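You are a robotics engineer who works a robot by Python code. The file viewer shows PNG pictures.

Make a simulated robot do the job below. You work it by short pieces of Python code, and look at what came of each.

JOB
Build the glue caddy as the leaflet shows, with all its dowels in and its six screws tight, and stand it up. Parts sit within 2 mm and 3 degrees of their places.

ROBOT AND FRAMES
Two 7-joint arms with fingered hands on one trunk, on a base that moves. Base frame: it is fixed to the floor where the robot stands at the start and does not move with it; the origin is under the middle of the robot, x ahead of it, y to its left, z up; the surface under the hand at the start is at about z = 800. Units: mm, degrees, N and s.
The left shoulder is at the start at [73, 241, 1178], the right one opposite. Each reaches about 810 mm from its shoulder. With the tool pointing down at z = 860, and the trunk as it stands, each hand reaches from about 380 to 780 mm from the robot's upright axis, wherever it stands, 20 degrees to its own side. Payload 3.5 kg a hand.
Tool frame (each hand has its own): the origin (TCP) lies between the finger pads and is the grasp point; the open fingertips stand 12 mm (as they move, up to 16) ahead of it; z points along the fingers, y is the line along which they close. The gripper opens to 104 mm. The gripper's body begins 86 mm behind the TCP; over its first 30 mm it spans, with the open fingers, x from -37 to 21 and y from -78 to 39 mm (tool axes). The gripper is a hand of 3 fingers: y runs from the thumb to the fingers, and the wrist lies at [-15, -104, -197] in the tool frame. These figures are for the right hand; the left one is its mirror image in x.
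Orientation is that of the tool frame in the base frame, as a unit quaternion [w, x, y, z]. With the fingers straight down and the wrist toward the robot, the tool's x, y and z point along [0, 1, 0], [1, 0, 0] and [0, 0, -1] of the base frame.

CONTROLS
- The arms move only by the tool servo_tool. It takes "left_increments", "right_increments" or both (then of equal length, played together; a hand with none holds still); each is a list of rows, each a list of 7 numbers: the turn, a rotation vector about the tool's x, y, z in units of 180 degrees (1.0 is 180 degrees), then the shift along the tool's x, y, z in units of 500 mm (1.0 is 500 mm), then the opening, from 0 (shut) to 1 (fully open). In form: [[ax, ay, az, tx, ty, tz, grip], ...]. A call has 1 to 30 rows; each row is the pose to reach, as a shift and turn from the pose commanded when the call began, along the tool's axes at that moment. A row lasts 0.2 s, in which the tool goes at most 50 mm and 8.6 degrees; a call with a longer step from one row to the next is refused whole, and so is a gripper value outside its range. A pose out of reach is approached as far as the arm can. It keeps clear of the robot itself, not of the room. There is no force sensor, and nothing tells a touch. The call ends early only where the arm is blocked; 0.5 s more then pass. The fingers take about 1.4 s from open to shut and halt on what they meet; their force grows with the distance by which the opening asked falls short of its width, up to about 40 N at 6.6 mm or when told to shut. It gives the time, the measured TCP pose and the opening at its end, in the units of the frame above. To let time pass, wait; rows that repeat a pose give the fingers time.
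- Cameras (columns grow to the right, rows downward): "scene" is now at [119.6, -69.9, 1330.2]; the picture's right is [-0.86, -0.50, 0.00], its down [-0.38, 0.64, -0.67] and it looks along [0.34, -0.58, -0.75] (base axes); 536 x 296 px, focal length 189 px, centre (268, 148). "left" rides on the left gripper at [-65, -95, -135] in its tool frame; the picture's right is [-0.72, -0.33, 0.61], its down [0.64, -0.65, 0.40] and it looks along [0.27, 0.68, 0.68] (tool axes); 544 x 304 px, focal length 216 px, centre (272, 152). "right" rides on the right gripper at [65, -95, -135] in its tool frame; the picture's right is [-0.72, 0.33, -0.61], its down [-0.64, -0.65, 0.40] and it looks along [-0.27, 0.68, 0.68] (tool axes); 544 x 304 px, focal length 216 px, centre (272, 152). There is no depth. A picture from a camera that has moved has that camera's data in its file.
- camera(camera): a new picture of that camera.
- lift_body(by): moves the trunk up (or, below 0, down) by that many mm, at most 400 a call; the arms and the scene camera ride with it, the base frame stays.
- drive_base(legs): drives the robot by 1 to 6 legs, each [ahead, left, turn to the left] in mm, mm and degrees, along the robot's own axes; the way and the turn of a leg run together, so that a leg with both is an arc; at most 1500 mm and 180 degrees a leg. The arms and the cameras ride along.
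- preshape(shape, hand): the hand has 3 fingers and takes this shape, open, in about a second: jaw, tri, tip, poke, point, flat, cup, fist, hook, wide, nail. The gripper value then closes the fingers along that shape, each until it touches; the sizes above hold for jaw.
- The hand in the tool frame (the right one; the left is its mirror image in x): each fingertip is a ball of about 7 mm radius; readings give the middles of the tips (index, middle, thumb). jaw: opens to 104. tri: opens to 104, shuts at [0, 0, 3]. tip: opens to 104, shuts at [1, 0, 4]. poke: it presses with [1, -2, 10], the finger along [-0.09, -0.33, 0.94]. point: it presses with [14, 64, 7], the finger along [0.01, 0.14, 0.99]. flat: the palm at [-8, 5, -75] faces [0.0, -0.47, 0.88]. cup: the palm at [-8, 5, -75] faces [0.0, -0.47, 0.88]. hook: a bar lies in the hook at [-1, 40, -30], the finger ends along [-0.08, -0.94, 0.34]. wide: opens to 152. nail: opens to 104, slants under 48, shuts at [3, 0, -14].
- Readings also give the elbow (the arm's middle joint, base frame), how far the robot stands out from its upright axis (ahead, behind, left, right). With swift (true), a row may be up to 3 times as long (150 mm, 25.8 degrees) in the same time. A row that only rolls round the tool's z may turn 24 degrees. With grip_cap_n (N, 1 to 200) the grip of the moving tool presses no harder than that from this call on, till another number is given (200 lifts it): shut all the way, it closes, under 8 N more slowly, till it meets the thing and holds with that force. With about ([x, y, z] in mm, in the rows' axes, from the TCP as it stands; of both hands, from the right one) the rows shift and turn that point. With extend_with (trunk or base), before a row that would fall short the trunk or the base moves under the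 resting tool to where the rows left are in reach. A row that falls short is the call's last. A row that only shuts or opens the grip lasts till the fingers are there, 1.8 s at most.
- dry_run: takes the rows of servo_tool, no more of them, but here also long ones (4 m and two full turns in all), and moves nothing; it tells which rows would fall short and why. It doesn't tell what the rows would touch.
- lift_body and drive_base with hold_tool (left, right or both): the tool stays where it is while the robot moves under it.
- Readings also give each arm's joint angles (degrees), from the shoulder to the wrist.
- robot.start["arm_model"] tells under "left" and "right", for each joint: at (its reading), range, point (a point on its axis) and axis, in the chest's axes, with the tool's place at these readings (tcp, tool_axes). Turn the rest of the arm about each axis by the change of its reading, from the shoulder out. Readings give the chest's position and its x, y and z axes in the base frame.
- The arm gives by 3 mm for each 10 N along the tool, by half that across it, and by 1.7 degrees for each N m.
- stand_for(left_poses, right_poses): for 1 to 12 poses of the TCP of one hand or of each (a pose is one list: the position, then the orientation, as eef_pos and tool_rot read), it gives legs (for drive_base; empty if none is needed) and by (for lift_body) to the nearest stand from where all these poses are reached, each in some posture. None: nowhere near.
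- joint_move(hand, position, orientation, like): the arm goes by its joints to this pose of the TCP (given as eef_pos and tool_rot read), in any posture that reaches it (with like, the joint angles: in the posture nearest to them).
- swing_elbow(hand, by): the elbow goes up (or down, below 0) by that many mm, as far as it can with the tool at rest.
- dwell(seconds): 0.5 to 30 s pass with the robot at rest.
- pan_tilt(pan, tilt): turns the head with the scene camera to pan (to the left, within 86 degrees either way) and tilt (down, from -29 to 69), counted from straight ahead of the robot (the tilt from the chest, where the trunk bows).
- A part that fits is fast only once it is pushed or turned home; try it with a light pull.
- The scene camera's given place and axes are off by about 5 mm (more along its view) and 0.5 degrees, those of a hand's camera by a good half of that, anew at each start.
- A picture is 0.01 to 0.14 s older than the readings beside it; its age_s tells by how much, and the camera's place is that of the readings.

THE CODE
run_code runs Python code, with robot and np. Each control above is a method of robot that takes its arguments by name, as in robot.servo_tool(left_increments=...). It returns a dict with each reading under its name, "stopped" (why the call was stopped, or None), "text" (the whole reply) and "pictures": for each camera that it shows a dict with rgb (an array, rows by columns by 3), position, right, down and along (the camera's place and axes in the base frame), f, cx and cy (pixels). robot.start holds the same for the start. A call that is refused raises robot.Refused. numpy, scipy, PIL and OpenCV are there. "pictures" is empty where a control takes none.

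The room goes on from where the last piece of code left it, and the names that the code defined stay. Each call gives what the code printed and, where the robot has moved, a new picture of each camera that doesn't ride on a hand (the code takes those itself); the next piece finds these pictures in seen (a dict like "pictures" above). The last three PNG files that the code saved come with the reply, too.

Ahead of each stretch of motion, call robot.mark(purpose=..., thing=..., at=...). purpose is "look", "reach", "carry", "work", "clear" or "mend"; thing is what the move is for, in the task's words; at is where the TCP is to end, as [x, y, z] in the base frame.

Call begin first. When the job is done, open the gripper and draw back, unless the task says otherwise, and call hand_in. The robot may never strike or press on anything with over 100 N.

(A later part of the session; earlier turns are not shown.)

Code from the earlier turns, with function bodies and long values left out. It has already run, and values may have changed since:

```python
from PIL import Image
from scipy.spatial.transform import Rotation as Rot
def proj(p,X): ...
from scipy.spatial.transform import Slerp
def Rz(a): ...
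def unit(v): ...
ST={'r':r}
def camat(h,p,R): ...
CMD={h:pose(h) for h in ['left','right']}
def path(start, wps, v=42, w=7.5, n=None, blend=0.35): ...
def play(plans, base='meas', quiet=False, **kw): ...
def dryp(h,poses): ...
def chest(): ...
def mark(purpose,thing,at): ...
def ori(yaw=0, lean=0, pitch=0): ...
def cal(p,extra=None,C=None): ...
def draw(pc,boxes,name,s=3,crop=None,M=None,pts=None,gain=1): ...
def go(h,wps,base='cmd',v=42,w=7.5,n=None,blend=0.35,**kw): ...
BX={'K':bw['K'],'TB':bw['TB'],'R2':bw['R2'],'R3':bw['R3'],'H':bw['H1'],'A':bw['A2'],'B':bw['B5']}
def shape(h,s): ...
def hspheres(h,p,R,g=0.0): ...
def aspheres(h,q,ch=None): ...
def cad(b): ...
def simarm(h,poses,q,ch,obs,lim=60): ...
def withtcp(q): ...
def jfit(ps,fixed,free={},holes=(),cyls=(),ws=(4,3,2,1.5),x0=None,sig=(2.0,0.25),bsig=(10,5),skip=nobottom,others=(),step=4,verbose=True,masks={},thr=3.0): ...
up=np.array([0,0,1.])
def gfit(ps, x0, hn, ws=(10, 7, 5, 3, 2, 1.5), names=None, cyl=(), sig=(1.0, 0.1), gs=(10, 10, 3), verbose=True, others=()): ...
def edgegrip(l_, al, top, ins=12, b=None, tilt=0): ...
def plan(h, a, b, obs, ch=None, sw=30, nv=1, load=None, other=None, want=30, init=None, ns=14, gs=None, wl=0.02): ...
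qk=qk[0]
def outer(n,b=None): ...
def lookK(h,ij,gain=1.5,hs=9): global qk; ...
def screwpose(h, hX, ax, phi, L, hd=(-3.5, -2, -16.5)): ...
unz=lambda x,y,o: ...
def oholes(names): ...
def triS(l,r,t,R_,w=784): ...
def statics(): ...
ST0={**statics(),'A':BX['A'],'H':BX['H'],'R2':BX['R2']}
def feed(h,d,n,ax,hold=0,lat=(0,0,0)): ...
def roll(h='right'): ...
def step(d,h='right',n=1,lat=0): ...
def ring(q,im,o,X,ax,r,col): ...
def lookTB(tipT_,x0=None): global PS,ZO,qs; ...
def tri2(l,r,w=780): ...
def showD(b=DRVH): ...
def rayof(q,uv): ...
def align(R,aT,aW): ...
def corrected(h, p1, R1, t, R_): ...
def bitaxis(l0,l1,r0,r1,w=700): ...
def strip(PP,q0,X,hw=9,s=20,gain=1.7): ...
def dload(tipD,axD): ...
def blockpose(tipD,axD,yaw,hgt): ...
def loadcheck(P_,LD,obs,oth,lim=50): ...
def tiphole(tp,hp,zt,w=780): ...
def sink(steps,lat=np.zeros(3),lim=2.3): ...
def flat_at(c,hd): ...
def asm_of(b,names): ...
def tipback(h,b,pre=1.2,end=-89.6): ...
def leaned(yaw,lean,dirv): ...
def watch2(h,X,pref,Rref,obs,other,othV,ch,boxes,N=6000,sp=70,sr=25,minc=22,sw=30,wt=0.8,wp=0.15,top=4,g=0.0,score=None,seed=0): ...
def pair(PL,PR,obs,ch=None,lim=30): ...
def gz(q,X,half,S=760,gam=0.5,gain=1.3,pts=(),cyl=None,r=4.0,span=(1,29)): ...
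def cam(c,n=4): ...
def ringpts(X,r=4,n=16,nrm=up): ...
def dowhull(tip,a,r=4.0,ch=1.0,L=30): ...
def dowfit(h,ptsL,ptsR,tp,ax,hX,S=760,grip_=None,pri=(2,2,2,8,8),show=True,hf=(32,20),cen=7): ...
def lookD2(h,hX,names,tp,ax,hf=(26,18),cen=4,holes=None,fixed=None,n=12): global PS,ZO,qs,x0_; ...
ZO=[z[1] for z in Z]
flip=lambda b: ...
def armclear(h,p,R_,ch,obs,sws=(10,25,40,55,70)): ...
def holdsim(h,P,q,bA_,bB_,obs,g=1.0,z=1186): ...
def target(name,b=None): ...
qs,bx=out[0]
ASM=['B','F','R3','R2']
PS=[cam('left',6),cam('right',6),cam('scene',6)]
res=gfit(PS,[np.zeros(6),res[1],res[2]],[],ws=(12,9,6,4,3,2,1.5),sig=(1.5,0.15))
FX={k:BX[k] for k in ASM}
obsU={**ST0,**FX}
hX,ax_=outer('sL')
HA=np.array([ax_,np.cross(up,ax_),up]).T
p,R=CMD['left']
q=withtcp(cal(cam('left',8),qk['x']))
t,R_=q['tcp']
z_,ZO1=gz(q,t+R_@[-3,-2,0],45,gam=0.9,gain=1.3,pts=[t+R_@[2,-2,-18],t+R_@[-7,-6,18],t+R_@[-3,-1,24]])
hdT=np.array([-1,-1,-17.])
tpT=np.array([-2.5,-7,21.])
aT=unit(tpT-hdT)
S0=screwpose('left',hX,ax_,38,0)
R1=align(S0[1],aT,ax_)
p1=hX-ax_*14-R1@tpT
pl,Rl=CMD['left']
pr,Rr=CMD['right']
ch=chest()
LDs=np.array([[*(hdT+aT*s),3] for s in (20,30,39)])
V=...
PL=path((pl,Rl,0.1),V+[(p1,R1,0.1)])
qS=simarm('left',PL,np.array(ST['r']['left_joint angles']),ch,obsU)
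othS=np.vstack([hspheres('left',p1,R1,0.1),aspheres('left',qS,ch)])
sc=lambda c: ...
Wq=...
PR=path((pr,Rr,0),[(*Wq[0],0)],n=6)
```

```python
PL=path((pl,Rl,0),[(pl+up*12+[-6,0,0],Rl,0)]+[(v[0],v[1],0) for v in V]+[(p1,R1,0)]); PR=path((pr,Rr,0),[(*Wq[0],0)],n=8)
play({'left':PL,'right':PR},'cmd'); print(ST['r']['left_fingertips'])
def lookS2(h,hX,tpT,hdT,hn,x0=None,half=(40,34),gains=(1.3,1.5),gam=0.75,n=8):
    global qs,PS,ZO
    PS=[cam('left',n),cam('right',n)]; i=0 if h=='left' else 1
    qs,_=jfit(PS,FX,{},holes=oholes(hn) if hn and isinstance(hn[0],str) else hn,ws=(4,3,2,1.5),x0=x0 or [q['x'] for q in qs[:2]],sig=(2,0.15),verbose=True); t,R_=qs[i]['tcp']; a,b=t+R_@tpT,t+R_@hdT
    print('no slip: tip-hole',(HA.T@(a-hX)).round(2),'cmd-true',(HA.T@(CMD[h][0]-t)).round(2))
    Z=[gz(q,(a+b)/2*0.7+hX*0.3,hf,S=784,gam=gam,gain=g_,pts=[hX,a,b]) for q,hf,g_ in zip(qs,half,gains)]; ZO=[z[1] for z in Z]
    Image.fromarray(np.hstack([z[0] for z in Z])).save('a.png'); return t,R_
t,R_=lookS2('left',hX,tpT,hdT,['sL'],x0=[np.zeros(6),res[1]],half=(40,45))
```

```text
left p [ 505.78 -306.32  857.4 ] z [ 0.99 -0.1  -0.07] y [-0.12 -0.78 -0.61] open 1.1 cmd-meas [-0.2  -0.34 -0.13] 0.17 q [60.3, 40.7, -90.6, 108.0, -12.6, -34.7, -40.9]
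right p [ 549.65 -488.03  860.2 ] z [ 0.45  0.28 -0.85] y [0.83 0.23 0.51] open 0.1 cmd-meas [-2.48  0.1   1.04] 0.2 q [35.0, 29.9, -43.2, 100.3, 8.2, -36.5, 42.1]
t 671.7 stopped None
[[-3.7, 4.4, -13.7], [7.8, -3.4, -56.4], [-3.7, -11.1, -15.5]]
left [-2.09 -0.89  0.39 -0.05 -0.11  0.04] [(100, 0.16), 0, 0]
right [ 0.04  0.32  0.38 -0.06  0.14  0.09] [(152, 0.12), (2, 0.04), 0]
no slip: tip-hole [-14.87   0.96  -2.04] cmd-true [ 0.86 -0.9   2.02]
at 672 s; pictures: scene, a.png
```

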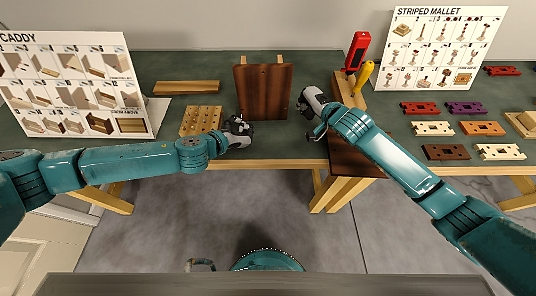

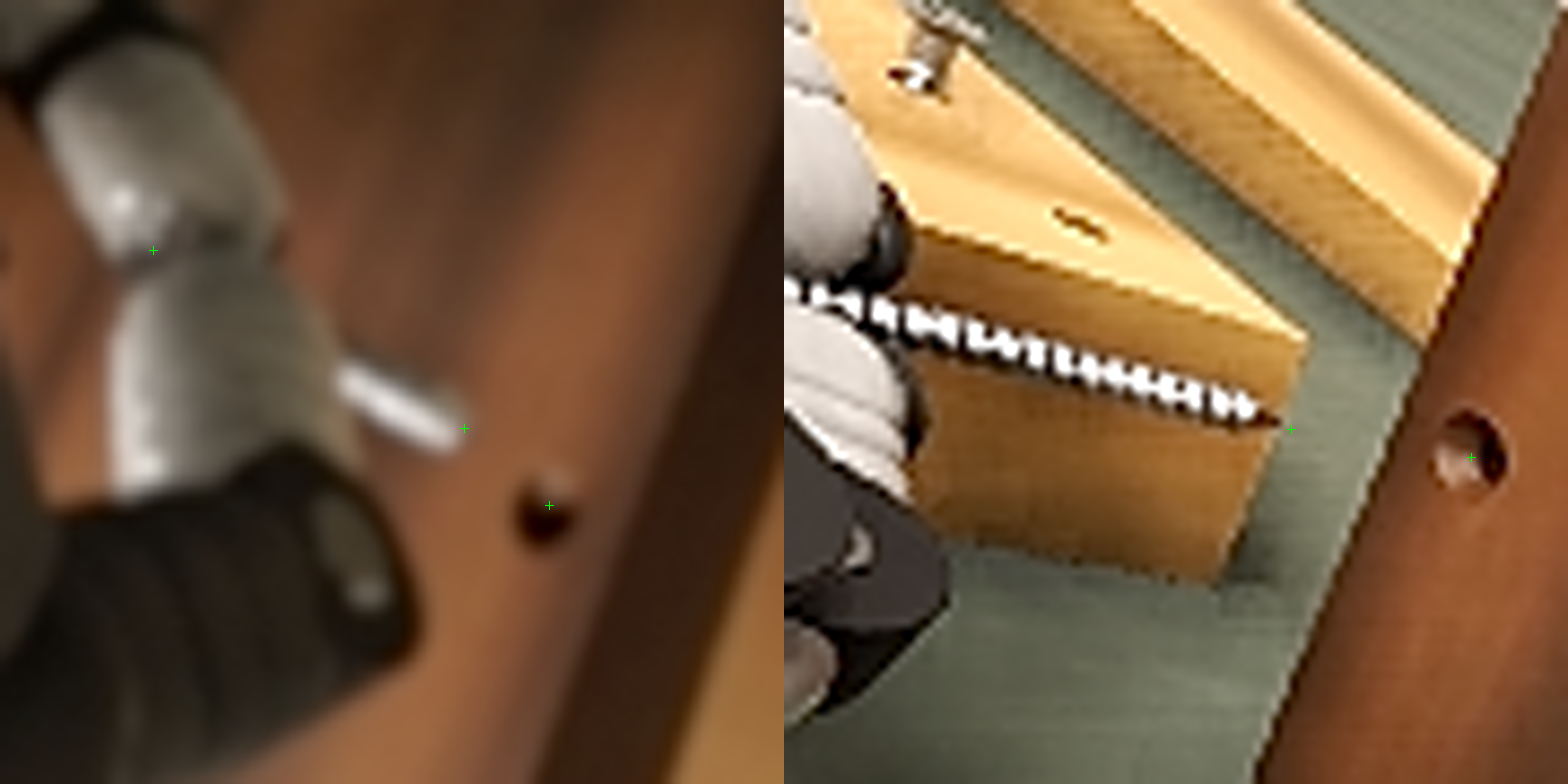

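```python
def axis2(l0,l1,r0,r1,w=784):
    n1=np.cross(rayof(qs[0],unz(*l0,ZO[0])),rayof(qs[0],unz(*l1,ZO[0])))
    n2=np.cross(rayof(qs[1],unz(r0[0]-w,r0[1],ZO[1])),rayof(qs[1],unz(r1[0]-w,r1[1],ZO[1])))
    d=unit(np.cross(n1,n2)); d*=np.sign(d@ax_); print('axis tool',(R_.T@d).round(3),'hole',(HA.T@d).round(3),'plane angle',round(np.degrees(np.arccos(abs(unit(n1)@unit(n2)))))); return R_.T@d
X=triS((468,438),(1282,424),t,R_); aT=axis2((165,258),(468,438),(800,297),(1282,424)); tpT=R_.T@(X-t); hdT=tpT-aT*39.5; print(hdT)
R1=align(R_,aT,ax_); p1=hX-ax_*2.0-R1@tpT
pc,Rc=CMD['left']; pc,Rc=pc+(p1-t),R1@R_.T@Rc
go('left',[(pc,Rc,0.0)],n=3)
t,R_=lookS2('left',hX,tpT,hdT,['sL'],half=(32,36))
```

```text
rel hole [-15.01   1.78  -1.7 ] tool [-2.7 -7.8 20.7] [array([ 0. , -0.5]), array([ 0.3, -0.4])]
axis tool [ 0.   -0.11  0.99] hole [ 1.   -0.06  0.  ] plane angle 32
[ -2.8   -3.54 -18.55]
left p [ 519.5  -307.56  858.8 ] z [ 1.   -0.04 -0.07] y [-0.07 -0.79 -0.61] open 0.6 cmd-meas [-0.46 -1.57  0.19] 0.16 q [60.6, 38.1, -89.7, 105.9, -11.4, -37.8, -40.6]
t 672.6 stopped None
left [-0.27 -0.61 -2.08  0.01 -0.21  0.17] [(96, 0.15), 0, 0]
right [ 0.17  0.29  0.24 -0.04  0.12  0.09] [(153, 0.13), (2, 0.02), 0]
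no slip: tip-hole [-2.29  0.25  0.8 ] cmd-true [ 1.19 -1.29  1.19]
at 673 s; pictures: scene, a.png
```

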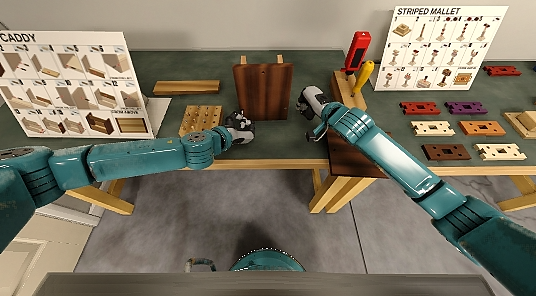

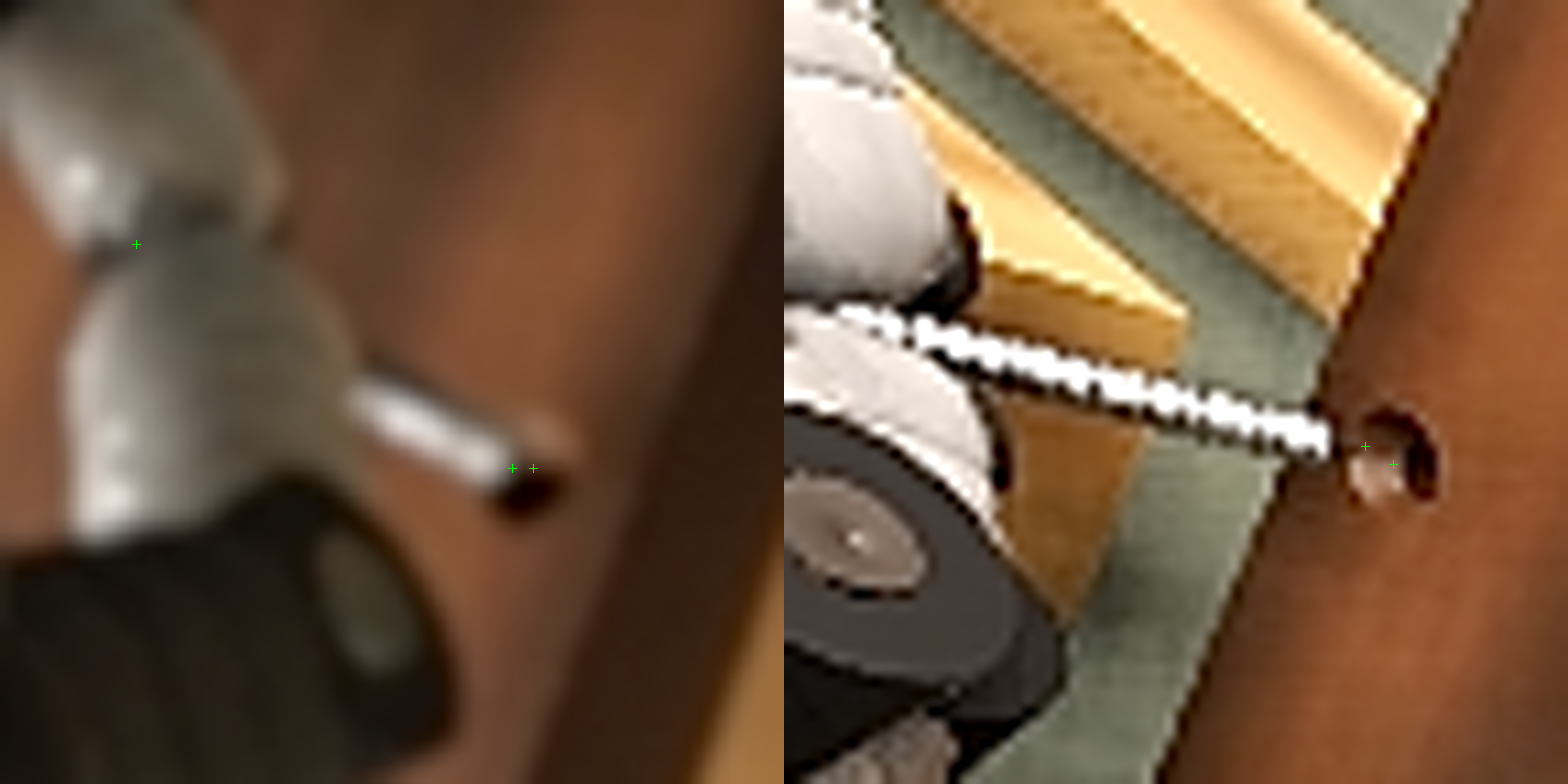

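```python
p,R=CMD['left']; lat=HA@np.array([0,-0.25,-0.7])
mark('work','screw',p+ax_*21)
play({'left':[(p+lat+ax_*s,R,0.0) for s in (3,7,12,17,21)]},'cmd'); print(ST['r']['left_fingertips'])
t,R_=lookS2('left',hX,tpT,hdT,['sL'],half=(32,36))
```

```text
left p [ 539.19 -307.29  857.4 ] z [ 1.   -0.04 -0.07] y [-0.07 -0.79 -0.61] open 0.6 cmd-meas [ 0.84 -1.1   0.89] 0.16 q [62.1, 36.7, -89.5, 101.5, -9.8, -34.7, -41.0]
t 673.9 stopped None
[[-3.7, 4.4, -13.7], [7.8, -3.4, -56.4], [-3.7, -11.1, -15.5]]
left [-0.78 -0.52 -0.88 -0.06 -0.05 -0.07] [(75, 0.12), 0, 0]
right [ 0.35  0.01  0.1  -0.08  0.11  0.08] [(148, 0.12), 0, 0]
no slip: tip-hole [18.16 -0.33 -0.17] cmd-true [ 1.72 -0.91  1.47]
at 674 s; pictures: scene, a.png
```

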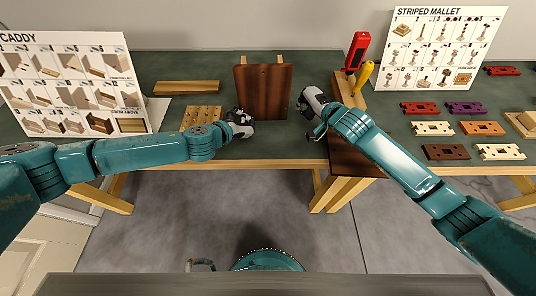

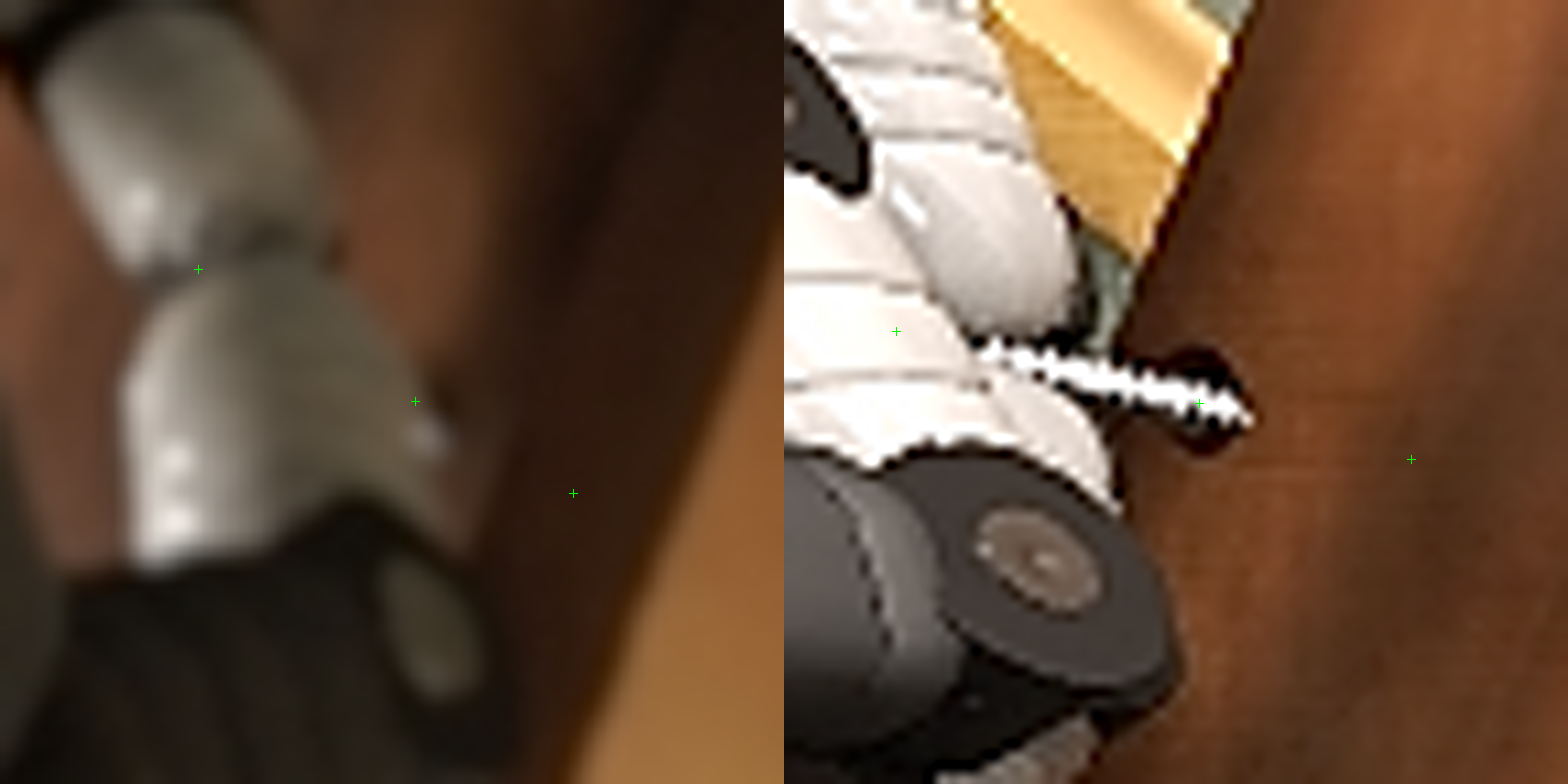

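```python
p,R=CMD['left']
play({'left':[(p+ax_*2.5,R,0.0)]},'cmd'); 
mark('clear','screw',p-ax_*40)
play({'left':[(p+ax_*1.5,R,0.24)]+[(p-ax_*s,R,0.24) for s in (4,18,36)]},'cmd')
t,R_=lookS2('left',hX,tpT,hdT,['sL'],half=(32,36))
Z=[gz(q,hX-ax_*10,hf,S=784,gam=0.75,gain=1.4,pts=[hX,hX-ax_*20]) for q,hf in zip(qs,(28,24))]; ZO=[z[1] for z in Z]; Image.fromarray(np.hstack([z[0] for z in Z])).save('a.png')
```

```text
left p [ 541.28 -306.89  856.3 ] z [ 1.   -0.04 -0.07] y [-0.07 -0.79 -0.61] open 0.7 cmd-meas [ 1.24 -1.39  1.99] 0.16 q [62.3, 36.4, -89.5, 100.9, -9.5, -34.4, -41.0]
t 674.5 stopped None
left p [ 503.97 -309.62  858.8 ] z [ 1.   -0.04 -0.07] y [-0.07 -0.79 -0.61] open 25.3 cmd-meas [ 0.1  -0.45 -0.51] 0.23 q [58.9, 38.8, -89.3, 108.9, -12.6, -40.1, -41.0]
t 675.8 stopped None
left [ 0.86  0.22 -0.9  -0.13  0.12  0.03] [(102, 0.17), 0, 0]
right [ 0.34  0.3  -0.12 -0.04  0.11  0.11] [(150, 0.12), (2, 0.04), 0]
no slip: tip-hole [-16.9   -1.29   1.34] cmd-true [ 0.77  0.08 -0.02]
at 676 s; pictures: scene, a.png
```

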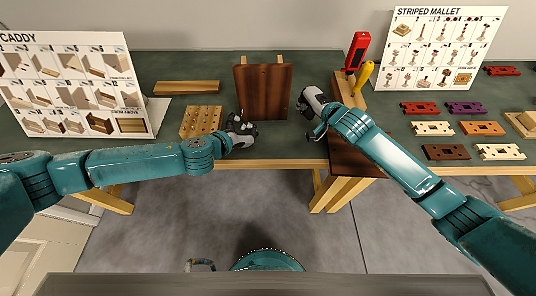

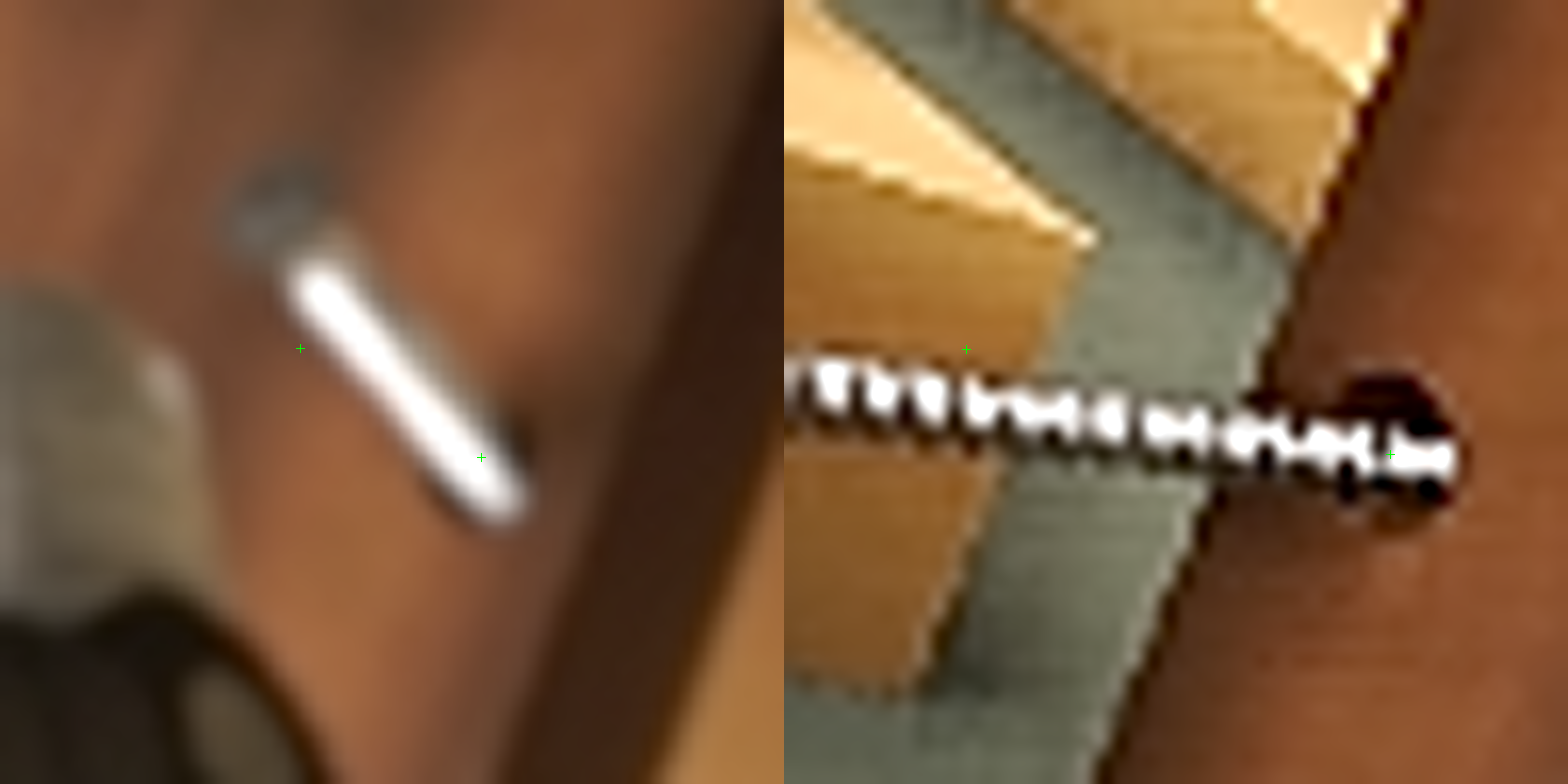

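```python
Z=[gz(q,hX-ax_*20,hf,S=784,gam=0.75,gain=1.4,pts=[hX,hX-ax_*30]) for q,hf in zip(qs,(28,36))]; ZO=[z[1] for z in Z]; Image.fromarray(np.hstack([z[0] for z in Z])).save('a.png'); print(ST['r']['left_fingertips'])
```

```text
[[-1.5, 19.1, -13.9], [8.1, -3.8, -48.2], [-2.1, -21.0, -14.8]]
at 676 s; pictures: a.png
```

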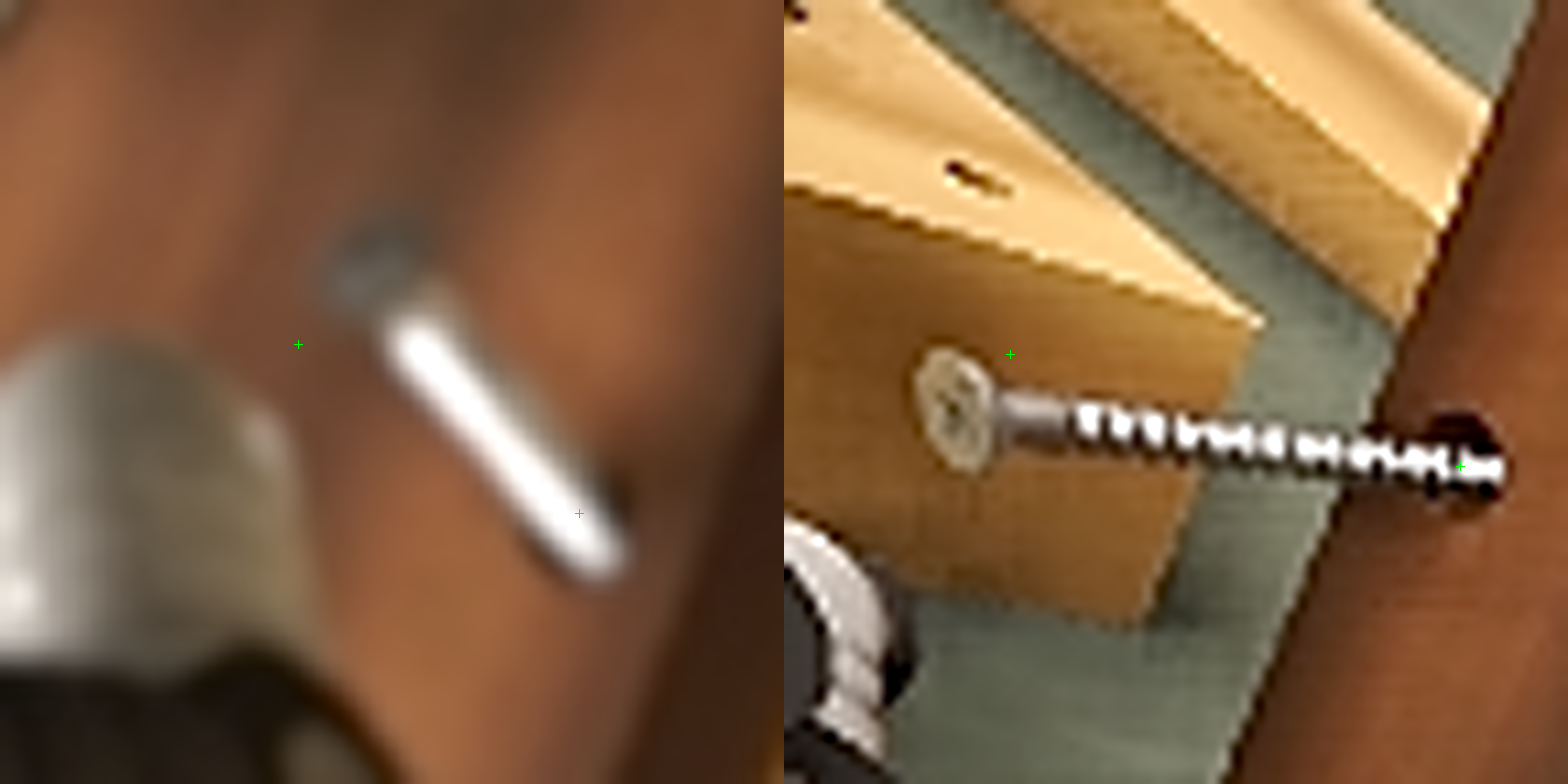

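```python
Hd=triS((377,268),(955,408),t,R_); print((R_.T@unit(hX-Hd)).round(2))
```

```text
rel hole [-29.67   2.99  -5.75] tool [-10.9  -5.4   8.1] [array([ 0. , -0.2]), array([ 0.2, -0.2])]
[ 0.21 -0.15  0.97]
at 676 s; pictures: none, as the robot has not moved
```

```python
p,R=CMD['left']; dT=R_.T@(Hd-t)-np.array([-3.3,-1.0,-18.2]); mark('mend','screw',p+R_@dT)
play({'left':[(p+R_@(dT*f),R,0.24) for f in ([0.6,0.6,0.1],[1,1,0.4],[1,1,0.75],[1,1,1])]},'cmd')
t,R_=lookS2('left',hX,R_.T@(hX+ax_*9-(t+R_@dT)),np.array([-3.3,-1.0,-18.2]),['sL'],half=(32,36)); print('head in tool',(R_.T@(Hd-t)).round(1))
```

```text
left p [ 531.7  -303.05  852.3 ] z [ 1.   -0.04 -0.07] y [-0.07 -0.79 -0.61] open 25.5 cmd-meas [-1.27  0.1   0.89] 0.16 q [60.4, 37.9, -88.8, 102.9, -11.2, -34.9, -40.9]
t 677.1 stopped None
left [-1.33 -0.9  -0.96 -0.09  0.   -0.09] [(85, 0.12), 0, 0]
right [ 0.5   0.16  0.13 -0.04  0.12  0.11] [(149, 0.13), 0, 0]
no slip: tip-hole [ 8.95  1.23 -0.78] cmd-true [ 0.82 -1.14  0.73]
head in tool [ -2.   -0.5 -18.1]
at 677 s; pictures: scene, a.png
```

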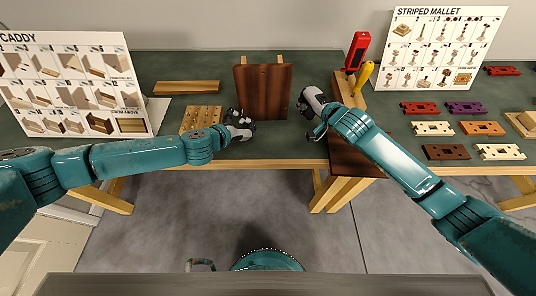

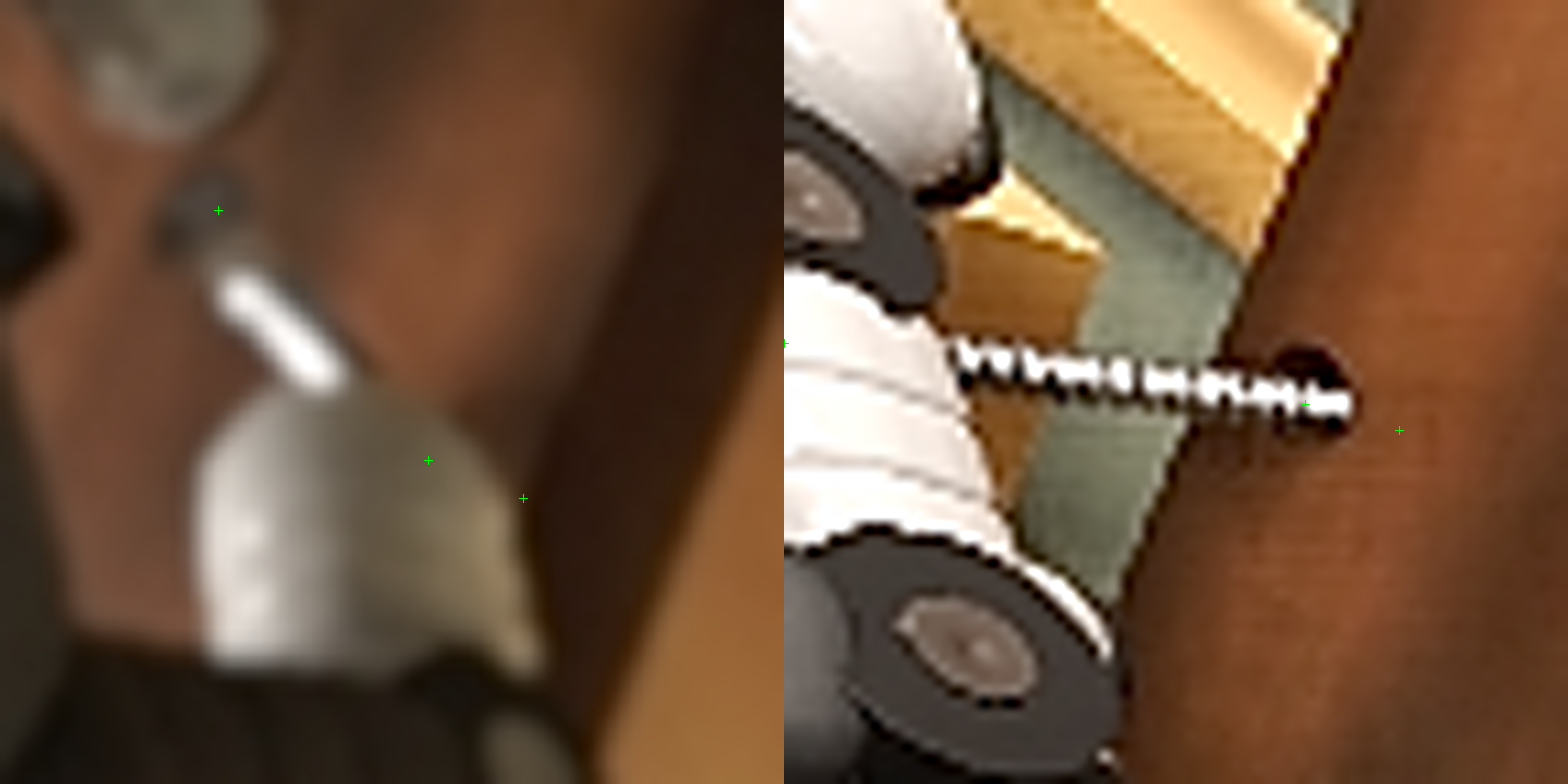

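```python
p,R=CMD['left']
play({'left':[(p,R,0.0)]},'cmd',quiet=True); print(ST['r']['left_fingertips'],ST['r']['left_opening'])
if ST['r']['left_opening']>5: play({'left':[(p,R,0.0)]*2},'cmd',quiet=True); print(ST['r']['left_fingertips'],ST['r']['left_opening'])
f_=np.array(ST['r']['left_fingertips']); gp=(f_[0]+f_[2])/2; o=HA.T@(t+R_@gp-hX); print('pinch rel hole',o.round(1))
lat=-HA@np.array([0,o[1],o[2]])
play({'left':[(p+lat*a+ax_*s,R,0.0) for a,s in ((0.5,0.5),(1,2),(1,6),(1,11))]},'cmd'); print(ST['r']['left_fingertips'])
t,R_=lookS2('left',hX,gp+R_.T@ax_*36,gp-R_.T@ax_*3.5,['sL'],half=(32,36))
```

```text
[[-3.8, 4.5, -13.7], [7.7, -3.5, -50.9], [-3.2, -10.4, -15.3]] 0.8
pinch rel hole [-25.8   5.5  -5.7]
left p [ 541.15 -308.99  858.  ] z [ 1.   -0.04 -0.07] y [-0.07 -0.79 -0.61] open 0.0 cmd-meas [0.52 1.03 0.89] 0.16 q [62.1, 36.5, -89.1, 101.3, -9.1, -34.6, -41.7]
t 680.1 stopped None
[[-4.6, 4.2, -14.0], [8.3, -4.0, -55.8], [-2.1, -11.1, -16.0]]
left [-2.87 -1.06 -1.1  -0.13  0.13 -0.07] [(77, 0.1), 0, 0]
right [ 2.07 -1.93 -0.85 -0.02  0.14  0.11] [(147, 0.13), (2, 0.08), 0]
no slip: tip-hole [20.53 -0.99  0.47] cmd-true [ 1.45 -0.11  0.27]
at 680 s; pictures: scene, a.png
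```

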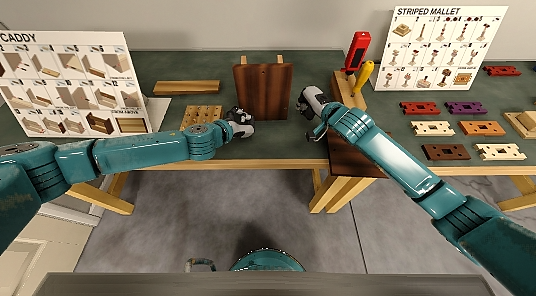

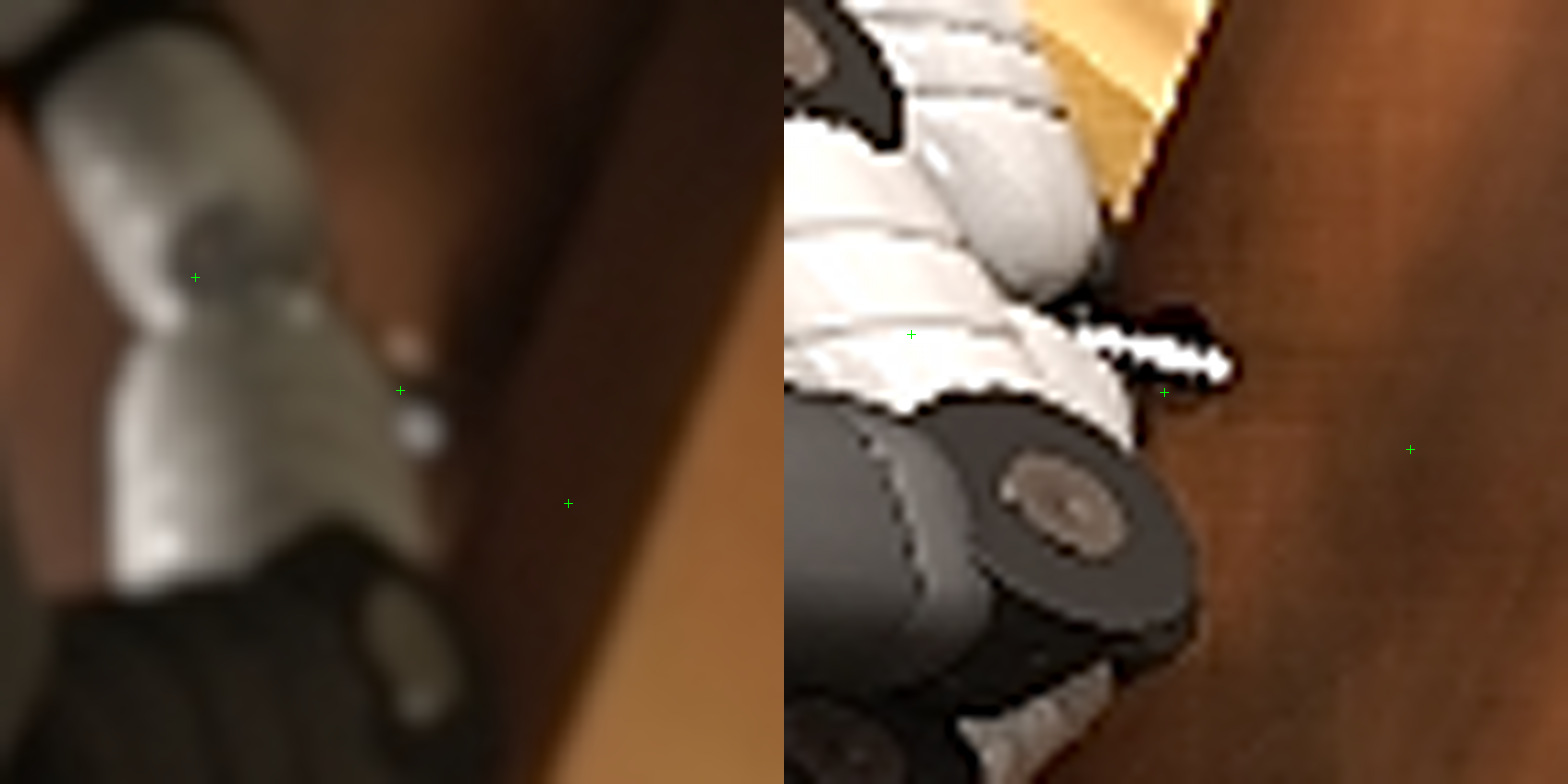

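```python
p,R=CMD['left']
play({'left':[(p,R,0.27)]},'cmd',grip_cap_n=200); print(ST['r']['left_fingertips'])
PS=[cam('left',8),cam('right',8),cam('scene',8)]
res=gfit(PS,[np.array([-0.5,-0.5,-0.8,-0.07,0,0]),np.array([0.4,0.2,0.1,-0.04,0.12,0.11]),res[2]],[],ws=(9,6,4,3,2,1.5),sig=(1.0,0.1)); FX={k:BX[k] for k in ASM}; hX,ax_=outer('sL'); HA=np.array([ax_,np.cross(up,ax_),up]).T; print(hX,np.round(res,2))
qs=[dict(withtcp(cal(p_,x)),x=x) for p_,x in zip(PS,res)]; t,R_=qs[0]['tcp']
Z=[gz(q,hX-ax_*10,hf,S=784,gam=0.75,gain=1.4,pts=[hX,hX-ax_*20]) for q,hf in zip(qs,(32,36))]; ZO=[z[1] for z in Z]; Image.fromarray(np.hstack([z[0] for z in Z])).save('a.png')
Image.fromarray(np.vstack([draw(q,FX,None,2) for q in qs[:2]])).save('b.png')
```

```text
left p [ 541.5  -309.06  857.9 ] z [ 1.   -0.04 -0.07] y [-0.07 -0.79 -0.61] open 28.5 cmd-meas [0.17 1.1  0.99] 0.16 q [62.1, 36.5, -89.1, 101.2, -9.1, -34.5, -41.7]
t 681.5 stopped None
[[-2.2, 21.2, -13.6], [9.0, -3.8, -48.0], [-2.4, -21.4, -14.9]]
assembly moved [ 0.81  0.58 -0.09] now [ 554.38 -371.04  905.2 ] [-70.5  67.4 -67.4]
[ 542.2  -300.52  858.2 ] [[-1.42 -0.68 -0.67 -0.11  0.04 -0.04]
 [ 0.06 -0.32  0.71 -0.07  0.18  0.14]
 [ 1.78 -0.26 -0.51  0.02 -0.12 -0.12]]
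at 682 s; pictures: scene, a.png, b.png
```

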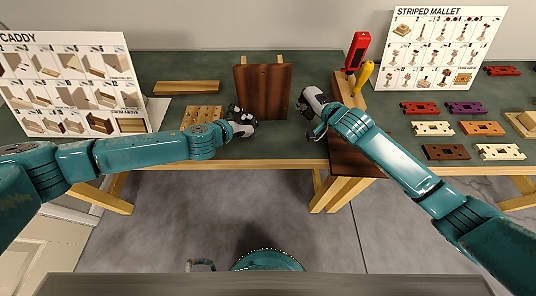

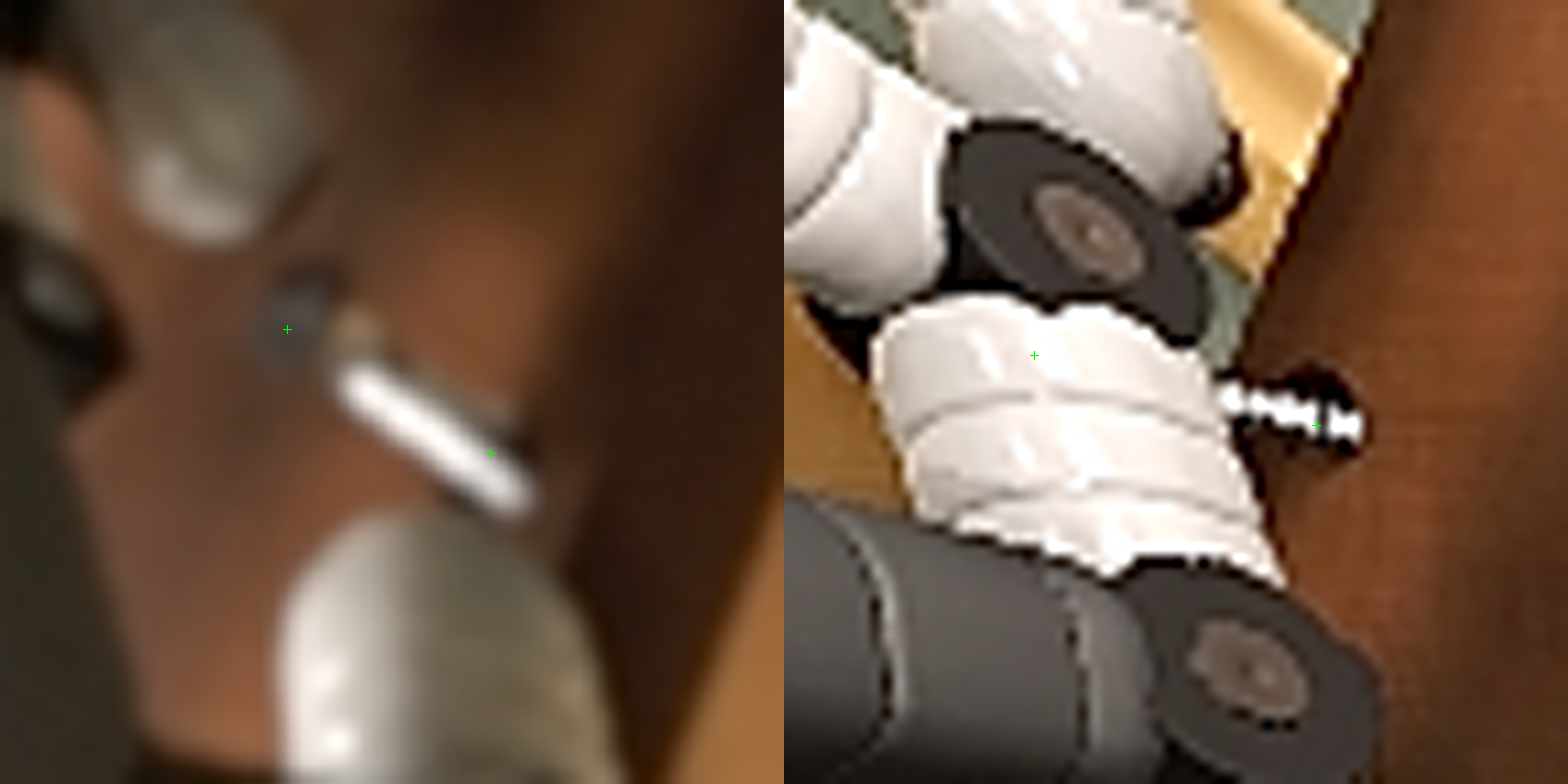

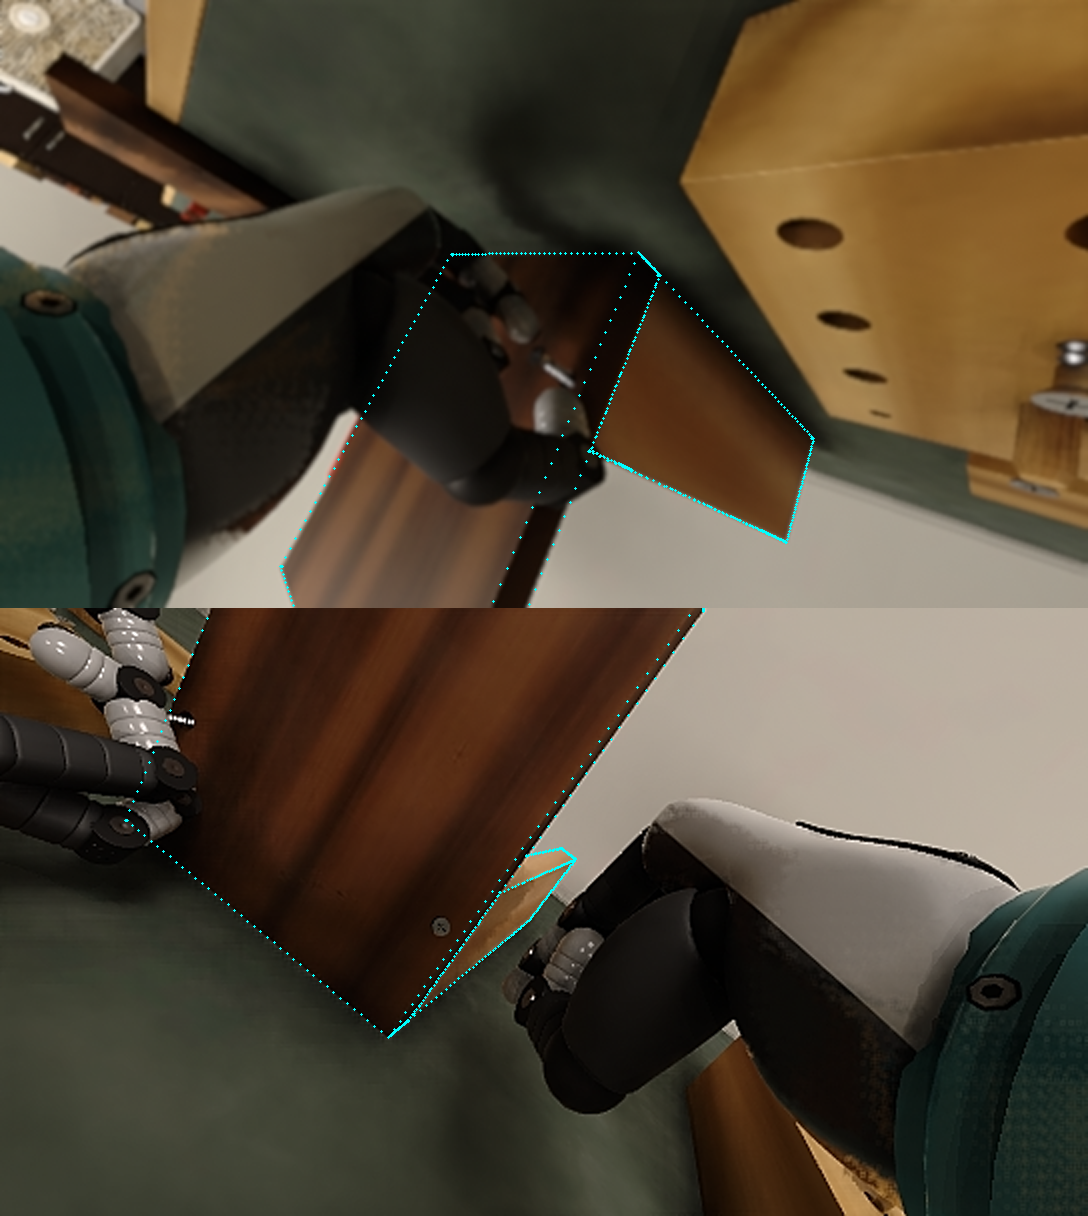

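```python
obsU={**ST0,**FX}; O_,A_=cad(BX['B']); HD=np.degrees(np.arctan2(ax_[1],ax_[0])); ch=chest()
G_=edgegrip(58,0,'fingers',ins=80); print(G_[0].round(1))
pl,Rl=CMD['left']; pr,Rr=CMD['right']
l1=(pl-ax_*38+up*4,Rl,0.27); topL=(G_[0]+up*105,G_[1],0.27)
VL=plan('left',l1,topL,obsU,nv=2,want=28,init=[(np.array([490,-290,930.]),ori(-53,-3,33),0.27),(np.array([510,-300,1030.]),ori(-20,0,12),0.27)])
DY=10; Rd=ori(DY); topR=(np.array([682.3,-670,1062.]),Rd,0)
VR=plan('right',(pr,Rr,0),topR,obsU,nv=1,want=35,init=[(np.array([610,-545,1030.]),ori(12,5,12),0)])
PL=path((pl,Rl,0.27),[l1]+VL); PR=path((pr,Rr,0),VR,n=len(PL)); pair(PL,PR,obsU); simarm('left',PL,np.array(ST['r']['left_joint angles']),ch,obsU); simarm('right',PR,np.array(ST['r']['right_joint angles']),ch,obsU); dryp('left',PL); dryp('right',PR)
```

```text
[ 551.8 -313.1  930.2]
via [([471.0, -308.0, 953.0], 9), ([497.0, -310.0, 1059.0], 6)] viol 0.1
via [([614.0, -566.0, 1087.0], 0)] viol 0.2
apart [136, 147, 148, 150, 153, 157, 162, 168, 175, 184, 193, 204, 214, 224, 234, 243, 246, 244, 240, 235, 233, 234, 240, 249, 238, 225, 219] ikerr 0.0 jm 20 34 {('L', 'table'): (22, 0), ('L', 'B'): (11, 0), ('L', 'R2'): (29, 0), ('R', 'red'): (25, 26), ('R', 'B'): (21, 0), ('R', 'R3'): (26, 0)}
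 n 27 err 0.0 jm 20 [ 87.  18. -65.  89.  44. -95.  61.] sw 67 elbow [ 316.  -74. 1139.] {'table': (52, 0), 'Kp': (46, 0), 'B': (25, 0), 'R2': (43, 0)}
 n 27 err 0.0 jm 34 [ 94.  20. -44.  36.  52. -73.  -4.] sw 46 elbow [ 313. -710. 1181.] {'table': (59, 0), 'red': (40, 26), 'B': (43, 0), 'R3': (54, 0)}
every row is in reach
left fingertips at the last pose, as now bent (base frame): [[417.0, -501.0, 1050.0], [397.0, -483.0, 1084.0], [377.0, -488.0, 1051.0]]
every row is in reach
right fingertips at the last pose, as now bent (base frame): [[388.0, -871.0, 1059.0], [383.0, -882.0, 1109.0], [386.0, -867.0, 1103.0]]
at 682 s; pictures: scene
```

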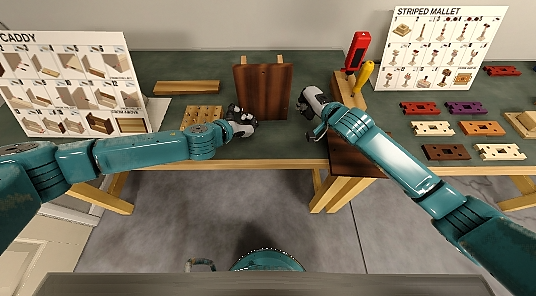

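```python
mark('reach','red driver',[682,-670,952])
play({'left':PL,'right':PR},'cmd')
shape('left','jaw'); shape('right','jaw')
PS=[cam('left',8),cam('right',8),cam('scene',8)]
res=gfit([PS[0],PS[2]],[np.zeros(6),res[2]],[],ws=(4,3,2,1.5),sig=(1.5,0.15),gs=(1,1,0.3)); qL=withtcp(cal(PS[0],res[0])); O_,A_=cad(BX['B']); print('left tcp in caddy',(A_.T@(qL['tcp'][0]-O_)).round(1))
qs,_=jfit([PS[2],PS[1]],{'TB':BX['TB']},{},ws=(4,3,2,1.5),x0=[res[1],np.zeros(6)],sig=(1.5,0.15),verbose=True); print(qs[1]['tcp'][0])
z1=gz(qL,hX-ax_*10,30,S=700,gam=0.75,gain=1.4,pts=[hX,hX-ax_*20])[0]
top=np.array([682,-670.6,1024.6]); z2,ZO2=gz(qs[1],top-up*15,70,S=700,gam=0.9,gain=1.3,pts=[top+Rz(DY)@[a,b,0] for a,b in ((0,0),(18,21),(18,-21),(-18,21),(-18,-21))])
Image.fromarray(np.hstack([z1,z2])).save('a.png')
```

```text
left p [ 552.11 -313.04 1035.2 ] z [-0.01  0.01 -1.  ] y [ 1.    0.05 -0.01] open 28.3 cmd-meas [-0.33 -0.06  0.  ] 0.48 q [83.4, 15.8, -59.0, 88.3, 39.2, -98.2, 57.2]
right p [ 684.88 -668.2  1062.3 ] z [-0.  0. -1.] y [ 0.98  0.18 -0.  ] open 0.1 cmd-meas [-2.58 -1.8  -0.3 ] 0.41 q [95.2, 18.7, -44.4, 31.6, 52.6, -72.3, -5.9]
t 687.4 stopped None
jaw 97.2 [[-5.2, 56.3, 2.8], [11.2, 51.9, 5.2], [-1.2, -58.7, 2.1]]
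jaw 96.4 [[5.7, 50.9, 4.7], [-11.6, 56.9, 5.1], [-0.4, -54.8, 3.4]]
assembly moved [-1.4  -0.58 -0.01] now [ 552.98 -371.62  905.2 ] [-70.5  67.4 -67.4]
left tcp in caddy [ 58.4 235.7  -7.2]
scene [ 0.42 -2.41  0.49  0.18  0.02 -0.03] [(39, 0.08), 0, 0]
right [-0.1   2.52 -1.32 -0.15 -0.06 -0.07] [(73, 0.07), 0, 0]
[ 681.51 -671.11 1062.13]
at 691 s; pictures: scene, a.png
```

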